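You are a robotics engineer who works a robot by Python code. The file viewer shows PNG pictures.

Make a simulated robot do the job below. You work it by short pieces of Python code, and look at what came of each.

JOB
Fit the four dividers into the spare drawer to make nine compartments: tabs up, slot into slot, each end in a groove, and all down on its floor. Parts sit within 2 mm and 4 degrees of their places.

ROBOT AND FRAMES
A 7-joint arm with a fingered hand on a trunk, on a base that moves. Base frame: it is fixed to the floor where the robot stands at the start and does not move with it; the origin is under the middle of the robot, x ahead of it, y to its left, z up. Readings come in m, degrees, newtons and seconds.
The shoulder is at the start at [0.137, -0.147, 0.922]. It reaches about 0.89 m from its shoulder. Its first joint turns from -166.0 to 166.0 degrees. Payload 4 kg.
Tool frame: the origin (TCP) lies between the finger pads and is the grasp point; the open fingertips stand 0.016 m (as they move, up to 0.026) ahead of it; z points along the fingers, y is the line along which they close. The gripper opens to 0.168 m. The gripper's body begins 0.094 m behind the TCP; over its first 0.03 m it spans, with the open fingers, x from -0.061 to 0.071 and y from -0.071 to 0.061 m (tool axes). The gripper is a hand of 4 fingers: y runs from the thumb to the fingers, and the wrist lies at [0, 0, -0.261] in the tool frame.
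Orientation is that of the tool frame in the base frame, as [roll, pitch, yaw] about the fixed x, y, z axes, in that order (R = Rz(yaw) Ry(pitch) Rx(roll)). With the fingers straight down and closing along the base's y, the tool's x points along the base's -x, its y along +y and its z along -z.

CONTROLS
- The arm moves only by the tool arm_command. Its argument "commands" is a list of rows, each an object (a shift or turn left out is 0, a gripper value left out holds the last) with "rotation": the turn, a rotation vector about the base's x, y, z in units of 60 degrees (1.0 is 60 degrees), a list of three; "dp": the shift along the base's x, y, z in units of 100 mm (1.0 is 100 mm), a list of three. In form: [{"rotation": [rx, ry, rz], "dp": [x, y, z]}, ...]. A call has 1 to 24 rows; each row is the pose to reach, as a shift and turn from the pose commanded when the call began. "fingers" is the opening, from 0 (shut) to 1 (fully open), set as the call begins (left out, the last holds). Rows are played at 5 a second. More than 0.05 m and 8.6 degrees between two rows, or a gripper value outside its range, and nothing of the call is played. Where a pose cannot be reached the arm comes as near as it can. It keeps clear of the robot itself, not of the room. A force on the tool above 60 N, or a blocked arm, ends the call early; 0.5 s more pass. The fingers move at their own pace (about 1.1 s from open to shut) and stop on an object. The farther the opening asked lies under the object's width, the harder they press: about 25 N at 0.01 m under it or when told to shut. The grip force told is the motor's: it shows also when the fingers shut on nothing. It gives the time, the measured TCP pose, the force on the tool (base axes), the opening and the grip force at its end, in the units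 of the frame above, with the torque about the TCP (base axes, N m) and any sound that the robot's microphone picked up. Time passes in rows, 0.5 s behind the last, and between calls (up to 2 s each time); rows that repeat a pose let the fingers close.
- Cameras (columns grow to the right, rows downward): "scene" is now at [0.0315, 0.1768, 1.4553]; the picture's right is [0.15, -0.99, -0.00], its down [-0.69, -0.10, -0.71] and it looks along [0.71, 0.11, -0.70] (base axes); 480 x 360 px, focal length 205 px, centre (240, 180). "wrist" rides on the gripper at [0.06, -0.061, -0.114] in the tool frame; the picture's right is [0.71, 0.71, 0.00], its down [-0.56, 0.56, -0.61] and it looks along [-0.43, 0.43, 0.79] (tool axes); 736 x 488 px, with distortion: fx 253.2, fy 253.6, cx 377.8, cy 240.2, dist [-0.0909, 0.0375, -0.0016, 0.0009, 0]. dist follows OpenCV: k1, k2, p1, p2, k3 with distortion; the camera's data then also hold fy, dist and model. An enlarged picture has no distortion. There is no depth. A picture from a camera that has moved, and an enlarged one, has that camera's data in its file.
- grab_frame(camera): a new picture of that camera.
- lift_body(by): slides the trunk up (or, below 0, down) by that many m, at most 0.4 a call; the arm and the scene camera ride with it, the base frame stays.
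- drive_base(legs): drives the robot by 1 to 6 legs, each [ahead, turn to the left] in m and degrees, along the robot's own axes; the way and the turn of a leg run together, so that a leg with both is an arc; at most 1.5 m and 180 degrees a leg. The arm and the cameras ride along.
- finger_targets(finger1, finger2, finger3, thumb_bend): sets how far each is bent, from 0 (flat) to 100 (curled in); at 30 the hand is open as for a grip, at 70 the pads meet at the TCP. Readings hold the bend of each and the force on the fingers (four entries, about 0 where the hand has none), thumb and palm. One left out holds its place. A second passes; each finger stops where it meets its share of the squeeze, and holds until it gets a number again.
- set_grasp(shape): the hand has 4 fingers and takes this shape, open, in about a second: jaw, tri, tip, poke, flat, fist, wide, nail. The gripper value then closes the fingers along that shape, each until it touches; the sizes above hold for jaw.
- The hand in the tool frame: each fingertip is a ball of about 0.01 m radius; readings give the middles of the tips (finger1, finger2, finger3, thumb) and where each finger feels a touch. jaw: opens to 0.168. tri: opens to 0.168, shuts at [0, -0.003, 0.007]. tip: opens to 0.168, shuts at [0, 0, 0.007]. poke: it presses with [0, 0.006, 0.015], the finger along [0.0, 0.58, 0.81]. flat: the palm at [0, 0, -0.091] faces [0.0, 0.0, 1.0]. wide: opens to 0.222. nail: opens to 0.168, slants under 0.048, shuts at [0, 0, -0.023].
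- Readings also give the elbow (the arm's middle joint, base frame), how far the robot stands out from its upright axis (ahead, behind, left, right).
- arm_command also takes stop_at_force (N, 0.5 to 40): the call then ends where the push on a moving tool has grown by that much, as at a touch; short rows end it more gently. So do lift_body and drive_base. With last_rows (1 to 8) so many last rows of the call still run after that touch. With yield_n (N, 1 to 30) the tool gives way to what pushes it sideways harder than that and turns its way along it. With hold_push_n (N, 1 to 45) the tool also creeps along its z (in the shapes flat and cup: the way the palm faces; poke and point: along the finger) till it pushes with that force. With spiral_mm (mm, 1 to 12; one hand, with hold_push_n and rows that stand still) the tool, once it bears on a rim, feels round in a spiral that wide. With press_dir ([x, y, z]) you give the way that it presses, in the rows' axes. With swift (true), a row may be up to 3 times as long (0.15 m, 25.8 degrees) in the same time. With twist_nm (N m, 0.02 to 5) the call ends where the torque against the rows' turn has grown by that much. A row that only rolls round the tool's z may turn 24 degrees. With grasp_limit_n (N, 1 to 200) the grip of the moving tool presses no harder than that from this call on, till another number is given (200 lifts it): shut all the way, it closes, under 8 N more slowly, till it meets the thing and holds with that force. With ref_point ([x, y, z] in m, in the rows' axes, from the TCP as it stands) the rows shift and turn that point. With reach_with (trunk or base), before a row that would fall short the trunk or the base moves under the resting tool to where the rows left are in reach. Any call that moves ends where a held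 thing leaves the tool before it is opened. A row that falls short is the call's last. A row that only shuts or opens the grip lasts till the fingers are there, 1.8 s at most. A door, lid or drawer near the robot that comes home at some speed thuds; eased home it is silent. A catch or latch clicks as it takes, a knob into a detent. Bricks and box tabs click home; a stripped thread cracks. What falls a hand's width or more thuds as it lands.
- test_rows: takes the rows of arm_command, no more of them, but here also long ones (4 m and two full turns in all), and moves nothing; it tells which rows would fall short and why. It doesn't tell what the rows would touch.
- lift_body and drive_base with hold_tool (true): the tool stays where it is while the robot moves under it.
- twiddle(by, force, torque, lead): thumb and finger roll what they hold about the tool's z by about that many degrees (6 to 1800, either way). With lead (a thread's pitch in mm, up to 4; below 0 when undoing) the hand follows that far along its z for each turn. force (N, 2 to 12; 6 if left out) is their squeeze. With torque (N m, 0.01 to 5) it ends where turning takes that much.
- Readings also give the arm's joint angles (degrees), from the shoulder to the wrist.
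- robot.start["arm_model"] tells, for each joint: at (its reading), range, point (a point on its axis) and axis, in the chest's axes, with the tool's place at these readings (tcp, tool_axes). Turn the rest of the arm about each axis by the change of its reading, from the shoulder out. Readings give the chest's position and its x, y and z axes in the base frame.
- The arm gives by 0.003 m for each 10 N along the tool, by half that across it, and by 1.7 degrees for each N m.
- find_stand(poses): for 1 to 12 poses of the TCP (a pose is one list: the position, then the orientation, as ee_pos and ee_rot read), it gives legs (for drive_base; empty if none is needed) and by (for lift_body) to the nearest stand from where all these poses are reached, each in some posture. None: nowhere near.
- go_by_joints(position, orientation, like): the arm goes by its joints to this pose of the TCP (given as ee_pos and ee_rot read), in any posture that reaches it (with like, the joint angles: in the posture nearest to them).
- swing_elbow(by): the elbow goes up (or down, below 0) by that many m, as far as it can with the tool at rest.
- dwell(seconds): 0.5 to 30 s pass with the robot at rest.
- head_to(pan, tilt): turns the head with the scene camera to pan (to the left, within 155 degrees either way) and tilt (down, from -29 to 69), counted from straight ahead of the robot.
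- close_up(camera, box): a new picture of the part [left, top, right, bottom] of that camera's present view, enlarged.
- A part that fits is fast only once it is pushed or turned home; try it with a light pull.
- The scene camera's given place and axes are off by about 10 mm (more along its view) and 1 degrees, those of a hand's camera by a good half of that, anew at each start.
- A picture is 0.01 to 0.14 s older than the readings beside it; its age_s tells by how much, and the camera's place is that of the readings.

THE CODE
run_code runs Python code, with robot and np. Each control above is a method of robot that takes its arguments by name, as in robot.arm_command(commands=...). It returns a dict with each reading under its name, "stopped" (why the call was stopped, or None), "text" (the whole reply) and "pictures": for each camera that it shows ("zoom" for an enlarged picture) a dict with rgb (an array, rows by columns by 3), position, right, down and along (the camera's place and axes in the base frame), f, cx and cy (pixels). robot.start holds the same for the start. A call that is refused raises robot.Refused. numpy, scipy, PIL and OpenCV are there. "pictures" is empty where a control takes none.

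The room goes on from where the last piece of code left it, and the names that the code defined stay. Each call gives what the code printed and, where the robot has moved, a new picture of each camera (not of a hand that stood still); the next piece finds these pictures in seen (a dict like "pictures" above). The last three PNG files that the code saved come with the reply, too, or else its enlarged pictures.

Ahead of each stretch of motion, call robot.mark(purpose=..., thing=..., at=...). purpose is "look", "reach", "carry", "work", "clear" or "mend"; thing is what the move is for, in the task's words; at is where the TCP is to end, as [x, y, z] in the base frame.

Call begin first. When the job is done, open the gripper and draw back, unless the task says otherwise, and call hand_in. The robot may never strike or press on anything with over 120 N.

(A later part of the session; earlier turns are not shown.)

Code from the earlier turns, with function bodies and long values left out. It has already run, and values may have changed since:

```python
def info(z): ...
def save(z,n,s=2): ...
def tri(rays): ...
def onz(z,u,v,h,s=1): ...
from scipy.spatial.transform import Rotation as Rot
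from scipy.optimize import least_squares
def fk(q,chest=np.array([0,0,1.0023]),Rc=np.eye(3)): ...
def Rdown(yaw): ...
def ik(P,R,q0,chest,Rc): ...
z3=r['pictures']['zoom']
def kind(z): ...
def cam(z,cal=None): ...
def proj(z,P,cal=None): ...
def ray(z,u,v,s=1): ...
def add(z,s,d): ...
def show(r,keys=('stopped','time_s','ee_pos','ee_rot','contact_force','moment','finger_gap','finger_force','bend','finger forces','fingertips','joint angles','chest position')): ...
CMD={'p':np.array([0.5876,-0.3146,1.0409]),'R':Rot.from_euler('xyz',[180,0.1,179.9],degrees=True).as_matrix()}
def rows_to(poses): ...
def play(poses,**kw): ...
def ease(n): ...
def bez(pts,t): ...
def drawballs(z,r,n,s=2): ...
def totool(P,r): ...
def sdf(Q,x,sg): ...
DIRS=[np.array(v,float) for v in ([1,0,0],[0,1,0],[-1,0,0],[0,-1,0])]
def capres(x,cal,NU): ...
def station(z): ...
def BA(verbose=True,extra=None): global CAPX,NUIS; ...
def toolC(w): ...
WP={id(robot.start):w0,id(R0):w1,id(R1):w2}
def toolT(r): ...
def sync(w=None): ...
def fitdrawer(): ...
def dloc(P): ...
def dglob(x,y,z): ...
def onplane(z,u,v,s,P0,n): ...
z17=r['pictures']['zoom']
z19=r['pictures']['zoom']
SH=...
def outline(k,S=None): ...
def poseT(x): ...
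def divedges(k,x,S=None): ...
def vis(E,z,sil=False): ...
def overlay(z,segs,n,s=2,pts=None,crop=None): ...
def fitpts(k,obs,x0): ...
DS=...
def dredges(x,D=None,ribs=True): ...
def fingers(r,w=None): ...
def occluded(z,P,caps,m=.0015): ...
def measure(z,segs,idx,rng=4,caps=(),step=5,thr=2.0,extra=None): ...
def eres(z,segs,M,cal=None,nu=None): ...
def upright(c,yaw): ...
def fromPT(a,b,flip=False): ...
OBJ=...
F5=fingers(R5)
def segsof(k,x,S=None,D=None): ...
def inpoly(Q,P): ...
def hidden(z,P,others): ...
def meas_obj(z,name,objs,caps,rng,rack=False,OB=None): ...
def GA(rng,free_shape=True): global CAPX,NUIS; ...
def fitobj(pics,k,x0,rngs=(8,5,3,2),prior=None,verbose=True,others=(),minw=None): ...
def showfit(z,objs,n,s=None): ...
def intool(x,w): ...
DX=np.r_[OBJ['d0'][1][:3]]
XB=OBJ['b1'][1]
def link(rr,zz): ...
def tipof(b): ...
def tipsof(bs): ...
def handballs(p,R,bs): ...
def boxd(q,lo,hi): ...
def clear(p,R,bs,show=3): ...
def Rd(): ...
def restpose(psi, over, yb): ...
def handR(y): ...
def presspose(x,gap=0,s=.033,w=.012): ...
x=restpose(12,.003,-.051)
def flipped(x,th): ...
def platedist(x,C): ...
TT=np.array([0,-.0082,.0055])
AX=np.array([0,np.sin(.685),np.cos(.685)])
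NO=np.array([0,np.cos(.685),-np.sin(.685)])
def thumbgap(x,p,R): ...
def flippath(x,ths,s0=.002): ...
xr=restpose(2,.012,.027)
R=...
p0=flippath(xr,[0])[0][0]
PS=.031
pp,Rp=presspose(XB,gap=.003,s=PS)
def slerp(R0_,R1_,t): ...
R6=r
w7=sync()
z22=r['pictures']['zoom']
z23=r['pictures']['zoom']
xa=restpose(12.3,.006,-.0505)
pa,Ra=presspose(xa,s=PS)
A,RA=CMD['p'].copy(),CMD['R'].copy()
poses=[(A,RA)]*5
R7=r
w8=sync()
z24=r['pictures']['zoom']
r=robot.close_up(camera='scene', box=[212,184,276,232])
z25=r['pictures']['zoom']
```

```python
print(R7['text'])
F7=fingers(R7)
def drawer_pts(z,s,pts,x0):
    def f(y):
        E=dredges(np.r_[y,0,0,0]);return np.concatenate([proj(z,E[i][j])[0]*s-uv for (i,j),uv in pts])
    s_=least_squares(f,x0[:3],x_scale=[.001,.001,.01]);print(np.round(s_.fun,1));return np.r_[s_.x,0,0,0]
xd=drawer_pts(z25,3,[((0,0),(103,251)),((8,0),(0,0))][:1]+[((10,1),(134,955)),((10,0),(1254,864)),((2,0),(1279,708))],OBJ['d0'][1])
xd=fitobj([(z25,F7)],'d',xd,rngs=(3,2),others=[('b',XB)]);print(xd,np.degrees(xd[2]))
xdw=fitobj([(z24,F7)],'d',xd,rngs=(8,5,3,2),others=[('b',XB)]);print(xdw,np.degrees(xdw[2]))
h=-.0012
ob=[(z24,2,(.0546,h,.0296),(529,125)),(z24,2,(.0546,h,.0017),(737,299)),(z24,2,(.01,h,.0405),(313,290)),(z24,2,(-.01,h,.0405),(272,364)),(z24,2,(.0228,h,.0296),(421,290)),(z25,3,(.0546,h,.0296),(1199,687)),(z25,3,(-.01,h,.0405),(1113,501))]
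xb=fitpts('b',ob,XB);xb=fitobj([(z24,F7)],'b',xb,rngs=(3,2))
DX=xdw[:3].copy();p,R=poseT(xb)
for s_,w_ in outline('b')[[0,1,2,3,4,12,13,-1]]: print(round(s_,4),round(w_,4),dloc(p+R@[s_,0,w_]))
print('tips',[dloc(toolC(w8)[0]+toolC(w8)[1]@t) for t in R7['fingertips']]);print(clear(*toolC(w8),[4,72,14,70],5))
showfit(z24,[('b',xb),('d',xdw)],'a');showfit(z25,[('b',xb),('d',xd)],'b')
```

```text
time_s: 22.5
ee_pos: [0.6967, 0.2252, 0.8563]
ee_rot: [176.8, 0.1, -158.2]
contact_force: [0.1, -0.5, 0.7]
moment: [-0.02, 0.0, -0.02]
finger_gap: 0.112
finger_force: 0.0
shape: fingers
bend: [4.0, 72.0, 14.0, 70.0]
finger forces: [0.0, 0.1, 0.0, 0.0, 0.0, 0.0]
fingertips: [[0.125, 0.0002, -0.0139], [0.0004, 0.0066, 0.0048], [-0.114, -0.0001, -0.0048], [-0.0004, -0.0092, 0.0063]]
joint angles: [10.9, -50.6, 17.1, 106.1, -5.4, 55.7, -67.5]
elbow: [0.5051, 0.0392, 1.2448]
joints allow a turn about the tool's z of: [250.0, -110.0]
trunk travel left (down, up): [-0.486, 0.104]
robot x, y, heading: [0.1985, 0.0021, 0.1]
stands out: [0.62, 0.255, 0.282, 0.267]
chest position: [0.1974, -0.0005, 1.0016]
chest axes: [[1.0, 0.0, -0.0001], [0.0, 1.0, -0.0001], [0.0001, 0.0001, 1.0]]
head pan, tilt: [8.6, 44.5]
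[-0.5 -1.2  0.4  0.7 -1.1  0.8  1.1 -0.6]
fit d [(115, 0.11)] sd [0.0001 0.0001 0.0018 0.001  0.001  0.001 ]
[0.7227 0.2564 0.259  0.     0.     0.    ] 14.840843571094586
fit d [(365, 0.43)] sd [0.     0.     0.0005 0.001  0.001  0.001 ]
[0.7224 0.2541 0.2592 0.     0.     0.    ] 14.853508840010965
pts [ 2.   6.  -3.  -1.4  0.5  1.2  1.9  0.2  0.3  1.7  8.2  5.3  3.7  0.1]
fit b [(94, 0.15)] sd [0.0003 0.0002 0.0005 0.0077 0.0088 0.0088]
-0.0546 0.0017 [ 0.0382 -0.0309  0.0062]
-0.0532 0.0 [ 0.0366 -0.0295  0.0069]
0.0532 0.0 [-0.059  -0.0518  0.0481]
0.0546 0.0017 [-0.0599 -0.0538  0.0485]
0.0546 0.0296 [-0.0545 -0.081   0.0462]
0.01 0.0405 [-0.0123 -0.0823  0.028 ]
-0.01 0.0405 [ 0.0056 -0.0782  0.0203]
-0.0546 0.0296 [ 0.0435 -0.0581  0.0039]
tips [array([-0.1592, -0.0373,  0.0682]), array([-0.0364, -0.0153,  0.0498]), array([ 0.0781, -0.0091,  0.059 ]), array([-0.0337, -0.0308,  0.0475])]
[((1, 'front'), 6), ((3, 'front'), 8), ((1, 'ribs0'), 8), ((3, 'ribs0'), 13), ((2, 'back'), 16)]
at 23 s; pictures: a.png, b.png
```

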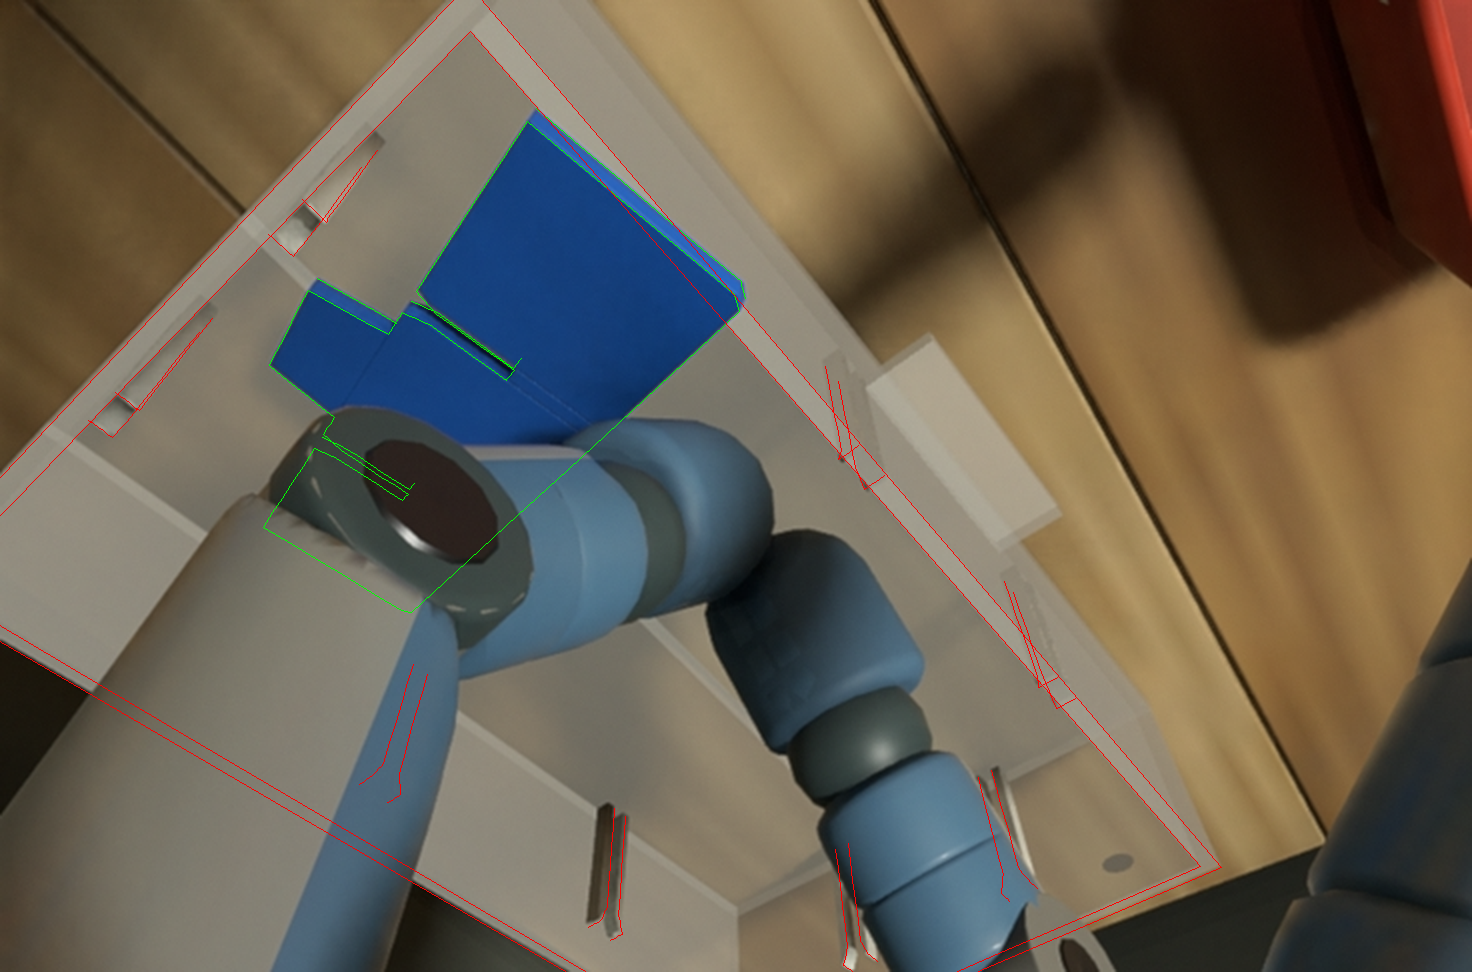

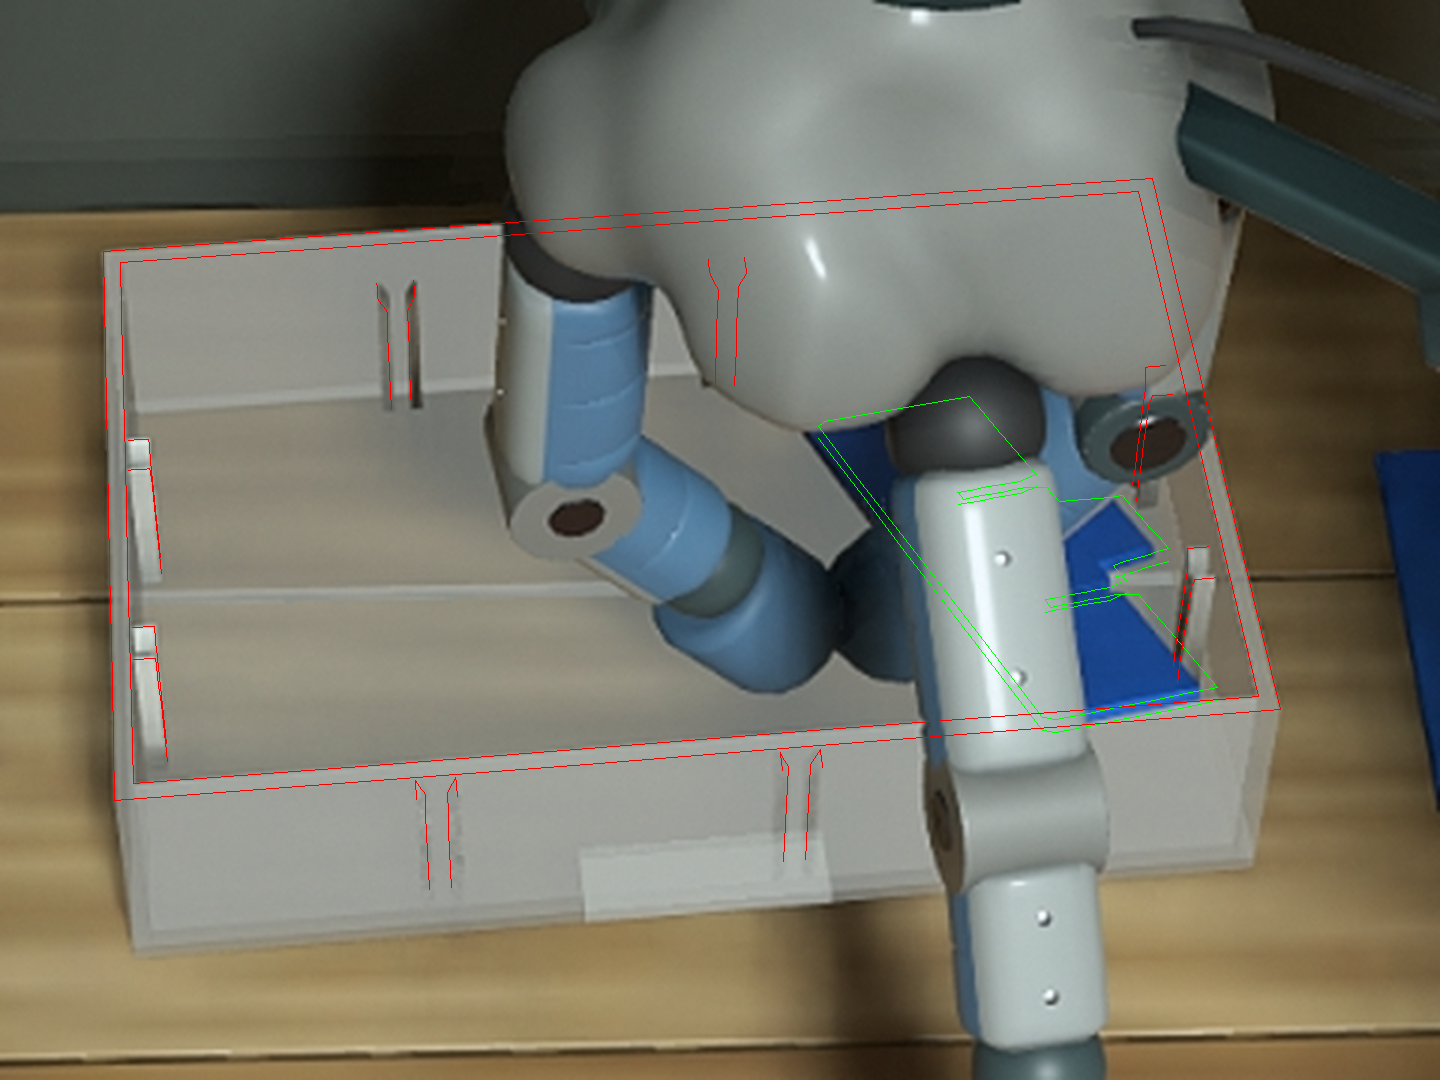

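```python
_dre=dredges
def dframe(x):
    return np.array([x[0],x[1],DS['zt']+x[3]]),Rot.from_rotvec([x[4],x[5],0]).as_matrix()@Rot.from_euler('z',x[2]).as_matrix()
_E0=_dre([0,0,0],dict(DS,zt=0));_A=np.array([e[0] for e in _E0]);_B=np.array([e[1] for e in _E0])
def dredges(x,D=None):
    p,R=dframe(x);return list(zip(p+_A@R.T,p+_B@R.T))
def fitobj(pics,k,x0,rngs=(8,5,3,2),prior=None,verbose=True,others=(),minw=None):
    x=np.array(x0,float)
    for rng in rngs:
        OB={'o':(k,x)};OB.update({'q%d'%i:o for i,o in enumerate(others)})
        MS=[(z,meas_obj(z,'o',list(OB),caps,rng*(1.5 if kind(z)=='wrist' else .7),rack=bool(minw),OB=OB)) for z,caps in pics]
        def f(y):
            E=segsof(k,y);res=[eres(z,E,M)*(1 if kind(z)=='wrist' else .7) for z,M in MS]
            if k=='d': res.append(y[3:]/(np.array([.0007,.002,.002]) if kind(pics[0][0])=='wrist' else np.array([.00005,.0002,.0002])))
            res.append((y-x0)/np.array([.01]*3+[.2]*3))
            if prior: res.append(prior(y))
            return np.concatenate(res)
        s=least_squares(f,x,loss='cauchy',f_scale=max(rng/4,.6),x_scale=[.001]*3+[.02]*3);x=s.x
    if verbose: print('fit',k,[(len(M),round(float(np.median(np.abs(eres(z,segsof(k,x),M)))),2)) for z,M in MS if len(M)],'sd',np.sqrt(np.diag(np.linalg.pinv(s.jac.T@s.jac))))
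    return x
XD=xd.copy()
def dloc(P,x=None): p,R=dframe(XD if x is None else x);return (np.array(P)-p)@R
def dglob(a,b,c,x=None): p,R=dframe(XD if x is None else x);return p+R@[a,b,c]
def Rd(x=None): return dframe(XD if x is None else x)[1]
def toD(xb,x=None): return np.r_[dloc(xb[:3],x),Rot.from_matrix(Rd(x).T@poseT(xb)[1]).as_rotvec()]
def fromD(l,x=None): return np.r_[dglob(*l[:3],x),Rot.from_matrix(Rd(x)@poseT(l)[1]).as_rotvec()]
xdw=fitobj([(z24,F7)],'d',xdw,rngs=(3,2),others=[('b',xb)]);print(xdw);BL=toD(xb,xdw)
def clear(p,R,bs,show=3,plate=None):
    w,l,H=DS['W']/2,DS['L']/2,DS['H'];res={}
    for i,c,rad in handballs(p,R,bs):
        q=dloc(c);q0=dloc(c,OBJ['d0'][1]);ty=-.133+.085*(q0[1]-.02)
        D={'back':boxd(q,[w-.003,-l,0],[w,l,H]),'front':boxd(q,[-w,-l,0],[-w+.003,l,H]),'right':boxd(q,[-w,-l,0],[w,-l+.003,H]),'left':boxd(q,[-w,l-.003,0],[w,l,H]),'floor':q[2]-.003,
           'wall':.117+.0875*q0[1]-q0[0],'tray':min(boxd(q0,[ty-.003,-.13,0],[ty+.002,.032,.028]),boxd(q0,[-.24,.028,0],[ty,.036,.028])),
           'roller':boxd(c,[.68,.075,.8],[.80,.13,.836]),'rack':boxd(c,[.69,-.14,.8],[.83,.06,.846 if c[1]<.005 else .836]),'conv':boxd(c,[.53,-.19,.8],[.646+.19*(.046-c[1]),.047,.855])}
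        D['ribs']=min([boxd(q,[s*(w-.005)-.002,g-.0035,0],[s*(w-.005)+.002,g+.0035,.034]) for s in (1,-1) for g in (DS['g1'],DS['g2'])]+[boxd(q,[g-.0035,s*(l-.0048)-.0018,0],[g+.0035,s*(l-.0048)+.0018,.034]) for s in (1,-1) for g in (.02,-.02)])
        if plate is not None: D['plate']=platedist(plate,c)[0]
        for k,v in D.items(): res[(i,k)]=min(res.get((i,k),9),v-rad)
    return [(k,round(v*1000,1)) for k,v in sorted(res.items(),key=lambda kv:kv[1])[:show]]
def endc(i,t):
    t=np.array(t);_,_,k=link(*t);ax=(t-k)/np.linalg.norm(t-k);c=t+.0033*np.array([ax[1],-ax[0]])-.002*ax;return DIRS[i]*c[0]+[0,0,c[1]]
BP=[0,0,43,0];E3=endc(2,tipof(43))
RP=Rd()@Rot.from_euler('y',8,degrees=True).as_matrix()@Rot.from_euler('x',-4,degrees=True).as_matrix()@Rdown(180)
print(RP)
for c in [(.020,-.0735,.05),(.020,-.0735,.03),(.020,-.0735,.026),(.019,-.0735,.024),(.012,-.066,.024),(.005,-.045,.02)]:
    print(c,clear(dglob(*c)-RP@E3,RP,BP,6,fromD(BL)))
```

```text
fit d [(357, 0.3)] sd [0.0001 0.0001 0.0006 0.0001 0.0011 0.0011]
[ 0.7224  0.2542  0.2592 -0.0007  0.0006  0.0025]
[[-0.9572 -0.2649 -0.1163]
 [-0.2536  0.9618 -0.103 ]
 [ 0.1392 -0.0691 -0.9879]]
(0.02, -0.0735, 0.05) [((2, 'right'), np.float64(5.1)), ((2, 'ribs'), np.float64(8.1)), ((2, 'plate'), np.float64(18.6)), ((2, 'back'), np.float64(23.0)), ((1, 'front'), np.float64(28.7)), ((2, 'floor'), np.float64(34.5))]
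(0.02, -0.0735, 0.03) [((2, 'ribs'), np.float64(0.5)), ((2, 'plate'), np.float64(2.8)), ((2, 'right'), np.float64(4.1)), ((1, 'front'), np.float64(9.9)), ((2, 'floor'), np.float64(14.5)), ((2, 'back'), np.float64(20.4))]
(0.02, -0.0735, 0.026) [((2, 'plate'), np.float64(0.0)), ((2, 'ribs'), np.float64(0.5)), ((2, 'right'), np.float64(4.1)), ((1, 'front'), np.float64(6.4)), ((2, 'floor'), np.float64(10.5)), ((1, 'ribs'), np.float64(17.0))]
(0.019, -0.0735, 0.024) [((2, 'plate'), np.float64(-1.5)), ((2, 'ribs'), np.float64(0.5)), ((2, 'right'), np.float64(4.1)), ((1, 'front'), np.float64(4.2)), ((2, 'floor'), np.float64(8.5)), ((1, 'ribs'), np.float64(15.1))]
(0.012, -0.066, 0.024) [((2, 'plate'), np.float64(-8.5)), ((1, 'front'), np.float64(1.6)), ((2, 'ribs'), np.float64(8.5)), ((2, 'floor'), np.float64(8.5)), ((2, 'right'), np.float64(11.6)), ((1, 'left'), np.float64(15.1))]
(0.005, -0.045, 0.02) [((2, 'plate'), np.float64(-12.5)), ((1, 'front'), np.float64(-2.5)), ((1, 'left'), np.float64(-2.1)), ((2, 'floor'), np.float64(4.5)), ((3, 'roller'), np.float64(23.3)), ((3, 'rack'), np.float64(26.2))]
at 23 s; pictures: none, as the robot has not moved
```

```python
RP=Rd()@Rot.from_euler('y',8,degrees=True).as_matrix()@Rot.from_euler('x',1,degrees=True).as_matrix()@Rdown(180)
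for c in [(.0205,-.073,.0275),(.009,-.066,.022),(0,-.042,.018)]: print(c,clear(dglob(*c)-RP@E3,RP,BP,4))
CMD['p']=np.array([0.6955,0.2255,0.8557])
A,RA=CMD['p'].copy(),CMD['R'].copy()
T1=dglob(.0205,-.073,.068)-RP@E3
poses=[(bez([A,A+[0,0,.04],T1+[0,0,.015],T1],t),slerp(RA,RP,t)) for t in ease(8)]
for p_,R_ in poses: print(clear(p_,R_,[4,71,14,71],2,fromD(BL)))
for b in np.linspace(0,1,5): print('sweep',clear(T1,RP,[4-4*b,71-71*b,14+29*b,71-71*b],2,fromD(BL)))
```

```text
(0.0205, -0.073, 0.0275) [((2, 'ribs'), np.float64(0.9)), ((2, 'right'), np.float64(4.4)), ((2, 'floor'), np.float64(12.0)), ((1, 'front'), np.float64(18.7))]
(0.009, -0.066, 0.022) [((2, 'floor'), np.float64(6.5)), ((2, 'ribs'), np.float64(8.5)), ((1, 'front'), np.float64(10.7)), ((2, 'right'), np.float64(11.4))]
(0, -0.042, 0.018) [((2, 'floor'), np.float64(2.5)), ((1, 'front'), np.float64(7.3)), ((1, 'left'), np.float64(7.5)), ((3, 'roller'), np.float64(10.2))]
[((3, 'plate'), np.float64(7.1)), ((1, 'front'), np.float64(11.6))]
[((3, 'plate'), np.float64(14.6)), ((3, 'front'), np.float64(18.5))]
[((3, 'plate'), np.float64(21.8)), ((3, 'front'), np.float64(25.8))]
[((3, 'plate'), np.float64(27.1)), ((2, 'wall'), np.float64(28.7))]
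[((3, 'plate'), np.float64(29.0)), ((2, 'wall'), np.float64(30.3))]
[((3, 'plate'), np.float64(28.2)), ((1, 'plate'), np.float64(29.1))]
[((3, 'plate'), np.float64(25.4)), ((1, 'plate'), np.float64(26.1))]
[((3, 'plate'), np.float64(22.3)), ((1, 'plate'), np.float64(23.0))]
sweep [((3, 'plate'), np.float64(22.3)), ((1, 'plate'), np.float64(23.0))]
sweep [((2, 'back'), np.float64(20.0)), ((1, 'front'), np.float64(22.1))]
sweep [((2, 'back'), np.float64(16.2)), ((2, 'right'), np.float64(20.5))]
sweep [((2, 'right'), np.float64(17.8)), ((2, 'back'), np.float64(18.9))]
sweep [((2, 'right'), np.float64(16.9)), ((2, 'ribs'), np.float64(24.1))]
at 23 s; pictures: none, as the robot has not moved
```

```python
robot.mark(purpose='mend', thing='fallen blue divider', at=T1.tolist())
r=play(poses); show(r,('stopped','ee_pos','ee_rot'))
r=robot.finger_targets(finger1=0,finger2=0,finger3=43,thumb_bend=0); show(r,('bend','fingertips'))
for i in range(3):
    if max(abs(np.array(r['bend'])-BP))<2.5: break
    r=robot.dwell(seconds=1); show(r,('bend','fingertips'))
R8=r; w9=sync(); WP[id(R8)]=w9; print(T1,r['ee_pos'])
print(proj(w9,[dglob(a,b,c) for a in (-.058,.058) for b in (-.093,.093) for c in (0,.044)]))
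```

```text
stopped None
ee_pos [0.6975, 0.1722, 0.8894]
ee_rot [179.1, -8.0, -165.1]
EXTRA ["joints allow a turn about the tool's z of: [260.0, -180.0]"]
bend [1.0, 52.0, 33.0, 30.0]
fingertips [[0.1257, 0.0004, -0.0154], [-0.0003, 0.0453, 0.0145], [-0.0868, -0.0002, 0.0066], [0.0, -0.0875, 0.0085]]
EXTRA ['mean force: [0.09, 0.02, -0.11]']
bend [1.0, 30.0, 39.0, 10.0]
fingertips [[0.1257, 0.0004, -0.0154], [-0.0004, 0.0933, 0.0065], [-0.0746, 0.0, 0.0077], [0.0005, -0.1273, -0.0143]]
EXTRA ['mean force: [-0.07, 0.24, 0.05]']
bend [1.0, 6.0, 43.0, 0.0]
fingertips [[0.1257, 0.0004, -0.0154], [0.0002, 0.1226, -0.0103], [-0.0658, -0.0003, 0.0076], [0.0004, -0.126, -0.0151]]
EXTRA ['mean force: [-0.15, -0.1, -0.08]']
bend [1.0, 0.0, 43.0, 0.0]
fingertips [[0.1257, 0.0004, -0.0154], [-0.0002, 0.1283, -0.017], [-0.0658, -0.0003, 0.0076], [0.0004, -0.126, -0.0151]]
EXTRA ['mean force: [0.22, -0.12, 0.07]']
tool [0.6966 0.1712 0.8886] [ 179.15   -7.83 -165.09]
[0.6971 0.1738 0.8899] [0.6974, 0.1721, 0.8897]
[[360.4461 158.1986]
 [363.1804 175.5948]
 [480.2429 270.5521]
 [498.6611 298.1861]
 [280.4981 247.3553]
 [269.1325 277.1744]
 [406.4627 324.0766]
 [413.6463 354.3495]]
at 29 s; pictures: scene, wrist
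```

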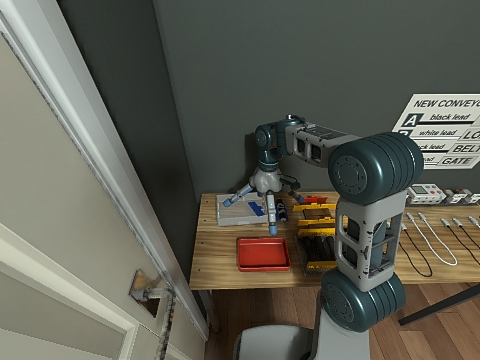

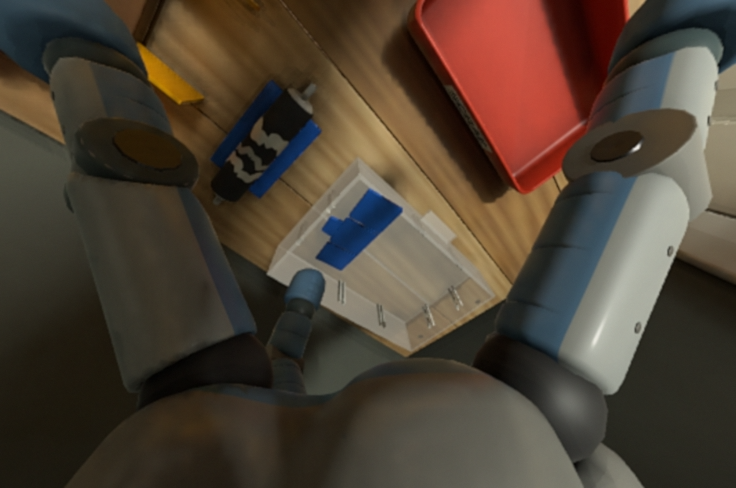

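```python
def tipof(b): return np.array([np.interp(b,[0,4,14,30,43,67.3,71.2],[.127,.1245,.1137,.093,.0658,.0163,.008]),np.interp(b,[0,4,14,30,43,68,71.2],[-.016,-.0137,-.005,.007,.0074,.007,.0055])])
F8=fingers(R8)
r=robot.close_up(camera='wrist', box=[255,150,515,365]); z26=r['pictures']['zoom']
r=robot.close_up(camera='wrist', box=[262,175,432,315]); z27=r['pictures']['zoom']
xdw=fitobj([(z26,F8),(z27,F8)],'d',XD,rngs=(8,5,3,2),others=[('b',fromD(BL))]);print(xdw,XD)
xb=fitobj([(z27,F8)],'b',fromD(BL,xdw),rngs=(4,3,2));print(toD(xb,xdw),BL)
p,R=toolC(w9);E3=endc(2,(.0658,.0076));print('pusher',dloc(p+R@E3,xdw))
def ring(z,c,rad):
    o,_=cam(z);a=(c-o)/np.linalg.norm(c-o);e1=np.cross(a,[0,0,1]);e1/=np.linalg.norm(e1);e2=np.cross(a,e1);P=[c+rad*(np.cos(q)*e1+np.sin(q)*e2) for q in np.linspace(0,6.2832,25)]
    return [(u,v,'yellow') for u,v in zip(P[:-1],P[1:])]
def showfit(z,objs,n,s=None,more=()):
    sg=list(more)
    for k,x in objs:
        E=segsof(k,x);sg+=[(e[0],e[1],'red') for e in E[:8]+[E[20+i] for i in range(80) if i%5 in (0,2,3)]] if k=='d' else [E[i][:2] for i in vis(E,z)]
    overlay(z,sg,n,s or (3 if kind(z)=='scene' else 2))
showfit(z27,[('b',xb),('d',xdw)],'a',more=ring(z27,p+R@E3,.0122))
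for c in [(.0205,-.073,.0275),(.009,-.066,.022),(.003,-.052,.020),(0,-.042,.019)]: print(c,clear(dglob(*c)-RP@E3,RP,BP,5))
```

```text
fit d [(411, 0.41), (282, 0.49)] sd [0.0001 0.0001 0.0005 0.0001 0.0009 0.0009]
[ 0.7231  0.2581  0.2605 -0.0033  0.0057  0.003 ] [0.7227 0.2564 0.259  0.     0.     0.    ]
fit b [(137, 0.27)] sd [0.0002 0.0006 0.0009 0.0098 0.0064 0.0089]
[-0.0115 -0.0443  0.0295  0.6392 -2.1104  2.037 ] [-0.0113 -0.0407  0.0282  0.6448 -2.1181  2.0314]
pusher [ 0.0198 -0.0766  0.0757]
(0.0205, -0.073, 0.0275) [((2, 'ribs'), np.float64(0.9)), ((2, 'right'), np.float64(4.4)), ((1, 'front'), np.float64(11.0)), ((3, 'rack'), np.float64(11.9)), ((2, 'floor'), np.float64(12.2))]
(0.009, -0.066, 0.022) [((1, 'front'), np.float64(3.0)), ((3, 'rack'), np.float64(6.4)), ((2, 'floor'), np.float64(6.7)), ((2, 'ribs'), np.float64(8.2)), ((2, 'right'), np.float64(11.4))]
(0.003, -0.052, 0.02) [((1, 'front'), np.float64(1.5)), ((2, 'floor'), np.float64(4.7)), ((3, 'rack'), np.float64(5.3)), ((3, 'roller'), np.float64(6.8)), ((1, 'left'), np.float64(7.4))]
(0, -0.042, 0.019) [((1, 'front'), np.float64(1.8)), ((1, 'left'), np.float64(2.4)), ((3, 'roller'), np.float64(3.4)), ((2, 'floor'), np.float64(3.7)), ((3, 'rack'), np.float64(8.8))]
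at 29 s; pictures: a.png
```

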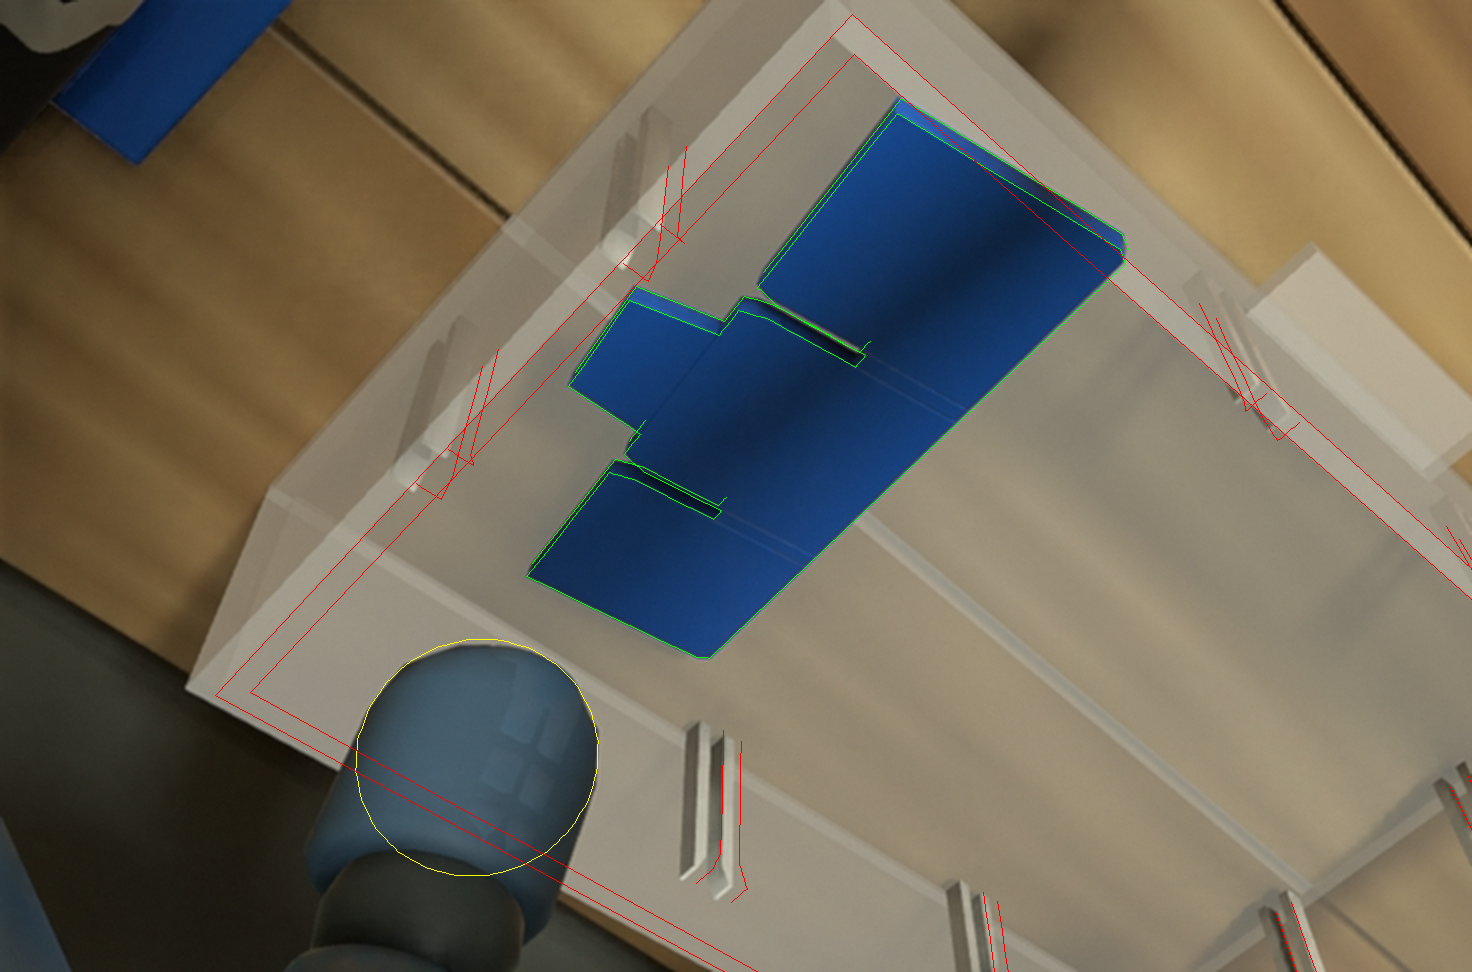

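```python
def score(pics,k,x,others=()):
    OB={'o':(k,x)};OB.update({'q%d'%i:o for i,o in enumerate(others)});sc=0
    for z,caps in pics:
        M=meas_obj(z,'o',list(OB),caps,2.5,OB=OB);e=eres(z,segsof(k,x),M);sc+=np.exp(-.5*(e/.7)**2).sum()
    return sc
def fitdr(pics,x0,others=(),offs=((0,0),(0,-.002),(0,.002),(.002,0),(-.002,0))):
    best=[]
    for a,b in offs:
        x=np.array(x0,float);x[:2]+=(Rd(x)@[a,b,0])[:2];x[3:]=0
        x=fitobj(pics,'d',x,rngs=(4,3,2),others=others,verbose=False);best.append((score(pics,'d',x,others),x))
    best.sort(key=lambda t:-t[0]);print('drawer scores',[round(b[0]) for b in best],best[0][1],round(np.degrees(best[0][1][2]),2));return best[0][1]
xdw=fitdr([(z26,F8),(z27,F8)],XD,[('b',xb)])
print(toD(xb,xdw),BL);print('pusher',dloc(p+R@E3,xdw))
showfit(z26,[('b',xb),('d',xdw)],'a',more=ring(z26,p+R@E3,.0122))
```

```text
drawer scores [531, 445, 421, 352, 295] [ 0.7237  0.2544  0.2582 -0.0003  0.0085 -0.0011] 14.79
[-0.0109 -0.0405  0.0265  0.6457 -2.1061  2.0363] [-0.0113 -0.0407  0.0282  0.6448 -2.1181  2.0314]
pusher [ 0.0207 -0.0727  0.0727]
at 29 s; pictures: a.png
```

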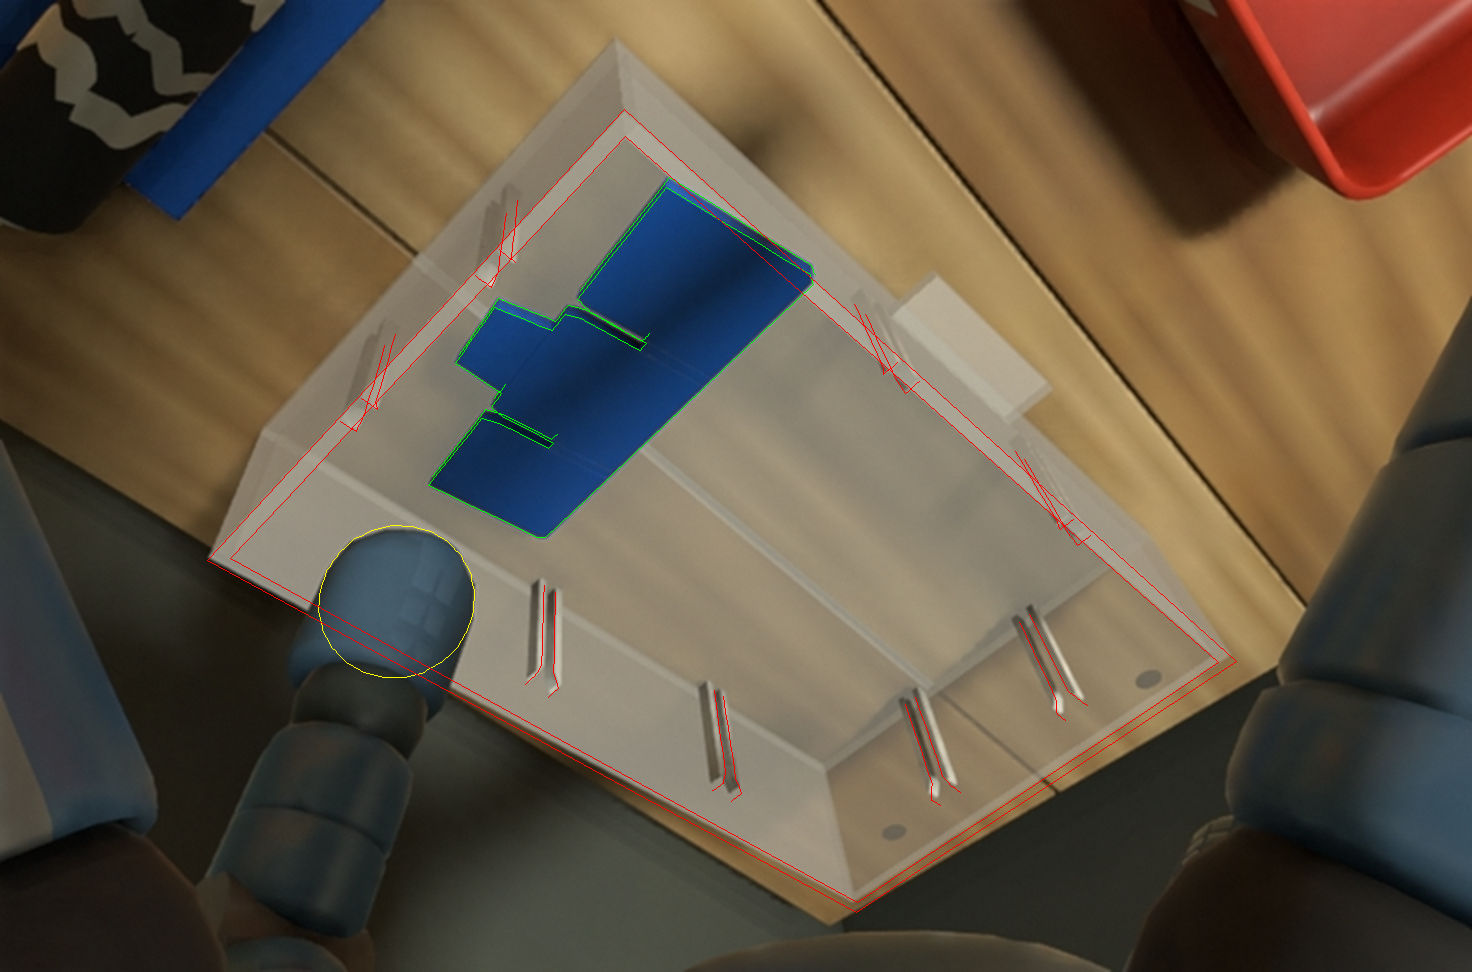

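```python
def dsil(z,x):
    o=dloc(cam(z)[0],x);w,l=DS['W']/2,DS['L']/2
    f=[o[0]>w,o[1]<-l,o[0]<-w,o[1]>l]   # back,right,front,left faces seen from outside
    idx=[i for i in range(4) if not f[i]]+[8+i for i in range(4) if f[i]]+[12+i for i in range(4) if f[i]!=f[i-1]]
    return idx,f
def measdr(z,x,caps,rng,others,full):
    E=dredges(x);idx,f=dsil(z,x);ex=lambda P,q:~hidden(z,P,others)
    if full:
        idx=idx+[4+i for i in range(4) if f[i]]
        for g,wall in enumerate((0,0,2,2,3,3,1,1)):
            if not f[wall]: idx+=[20+g*10+j for j in (2,7)]
    return measure(z,E,idx,rng,caps,step=8,thr=2.5,extra=ex)
def fitdr(pics,x0,others=(),rngs=(12,8,5,3,2),tilt=.002):
    x=np.array(x0,float);x[3:]=0;w_=kind(pics[0][0])=='wrist'
    for rng in rngs:
        MS=[(z,measdr(z,x,caps,rng*(1.3 if w_ else .6),others,rng<=3)) for z,caps in pics]
        def f(y): E=dredges(y);return np.concatenate([eres(z,E,M)*.5 for z,M in MS]+[y[3:]/(np.array([.0007,tilt,tilt]) if w_ else np.array([.00005,.0002,.0002]))])
        s=least_squares(f,x,loss='soft_l1',f_scale=max(rng/8,.4),x_scale=[.001,.001,.01,.001,.01,.01]);x=s.x
    print('drawer',[(len(M),round(float(np.median(np.abs(eres(z,dredges(x),M)))),2)) for z,M in MS],x,round(np.degrees(x[2]),2));return x
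xdw=fitdr([(z26,F8),(z27,F8)],[.7227,.2543,.259,0,0,0],[('b',xb)])
print(toD(xb,xdw),BL);print('pusher',dloc(p+R@E3,xdw))
showfit(z26,[('b',xb),('d',xdw)],'a',more=ring(z26,p+R@E3,.0122))
x24=fitdr([(z24,F7)],[.7227,.2543,.259,0,0,0],[('b',xb)])
x19=fitdr([(z19,F5),(z17,F5)],OBJ['d0'][1],[('b',XB)])
x3=fitdr([(z3,())],OBJ['d0'][1]);x25=fitdr([(z25,F7)],XD,[('b',xb)])
```

```text
drawer [(173, 0.31), (119, 0.34)] [ 0.7235  0.2545  0.2599 -0.0007  0.005   0.016 ] 14.89
[-0.0112 -0.0407  0.0268  0.6281 -2.1144  2.0494] [-0.0113 -0.0407  0.0282  0.6448 -2.1181  2.0314]
pusher [ 0.0195 -0.0729  0.0735]
drawer [(158, 0.23)] [ 0.7221  0.2541  0.2588  0.0018  0.0027 -0.0009] 14.83
drawer [(164, 0.12), (85, 0.13)] [ 0.7269  0.2544  0.2736 -0.0021 -0.0005  0.0004] 15.67
drawer [(182, 0.1)] [ 0.7257  0.2555  0.274  -0.      0.      0.    ] 15.7
drawer [(128, 0.11)] [ 0.7227  0.2564  0.2592 -0.      0.      0.    ] 14.85
at 29 s; pictures: a.png
```

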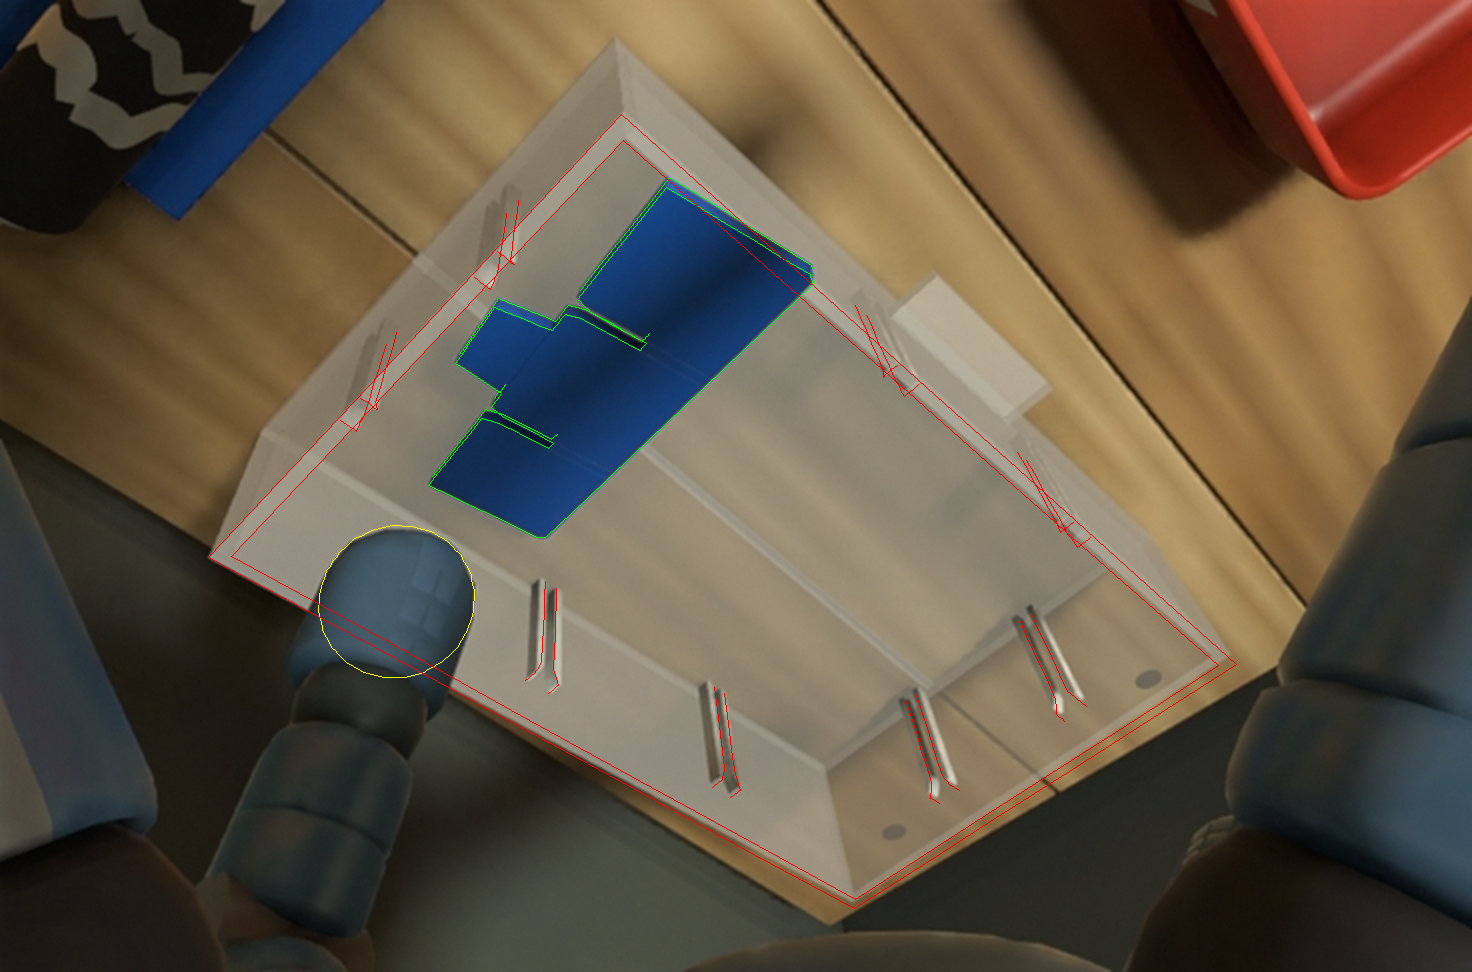

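```python
r=robot.close_up(camera='wrist', box=[385,272,510,360]); z28=r['pictures']['zoom']; save(z28,'a')
r=robot.close_up(camera='wrist', box=[262,235,385,316]); z29=r['pictures']['zoom']; save(z29,'b')
r=robot.close_up(camera='wrist', box=[320,150,470,250]); z30=r['pictures']['zoom']; save(z30,'c')
```

```text
at 29 s; pictures: a.png, b.png, c.png
```

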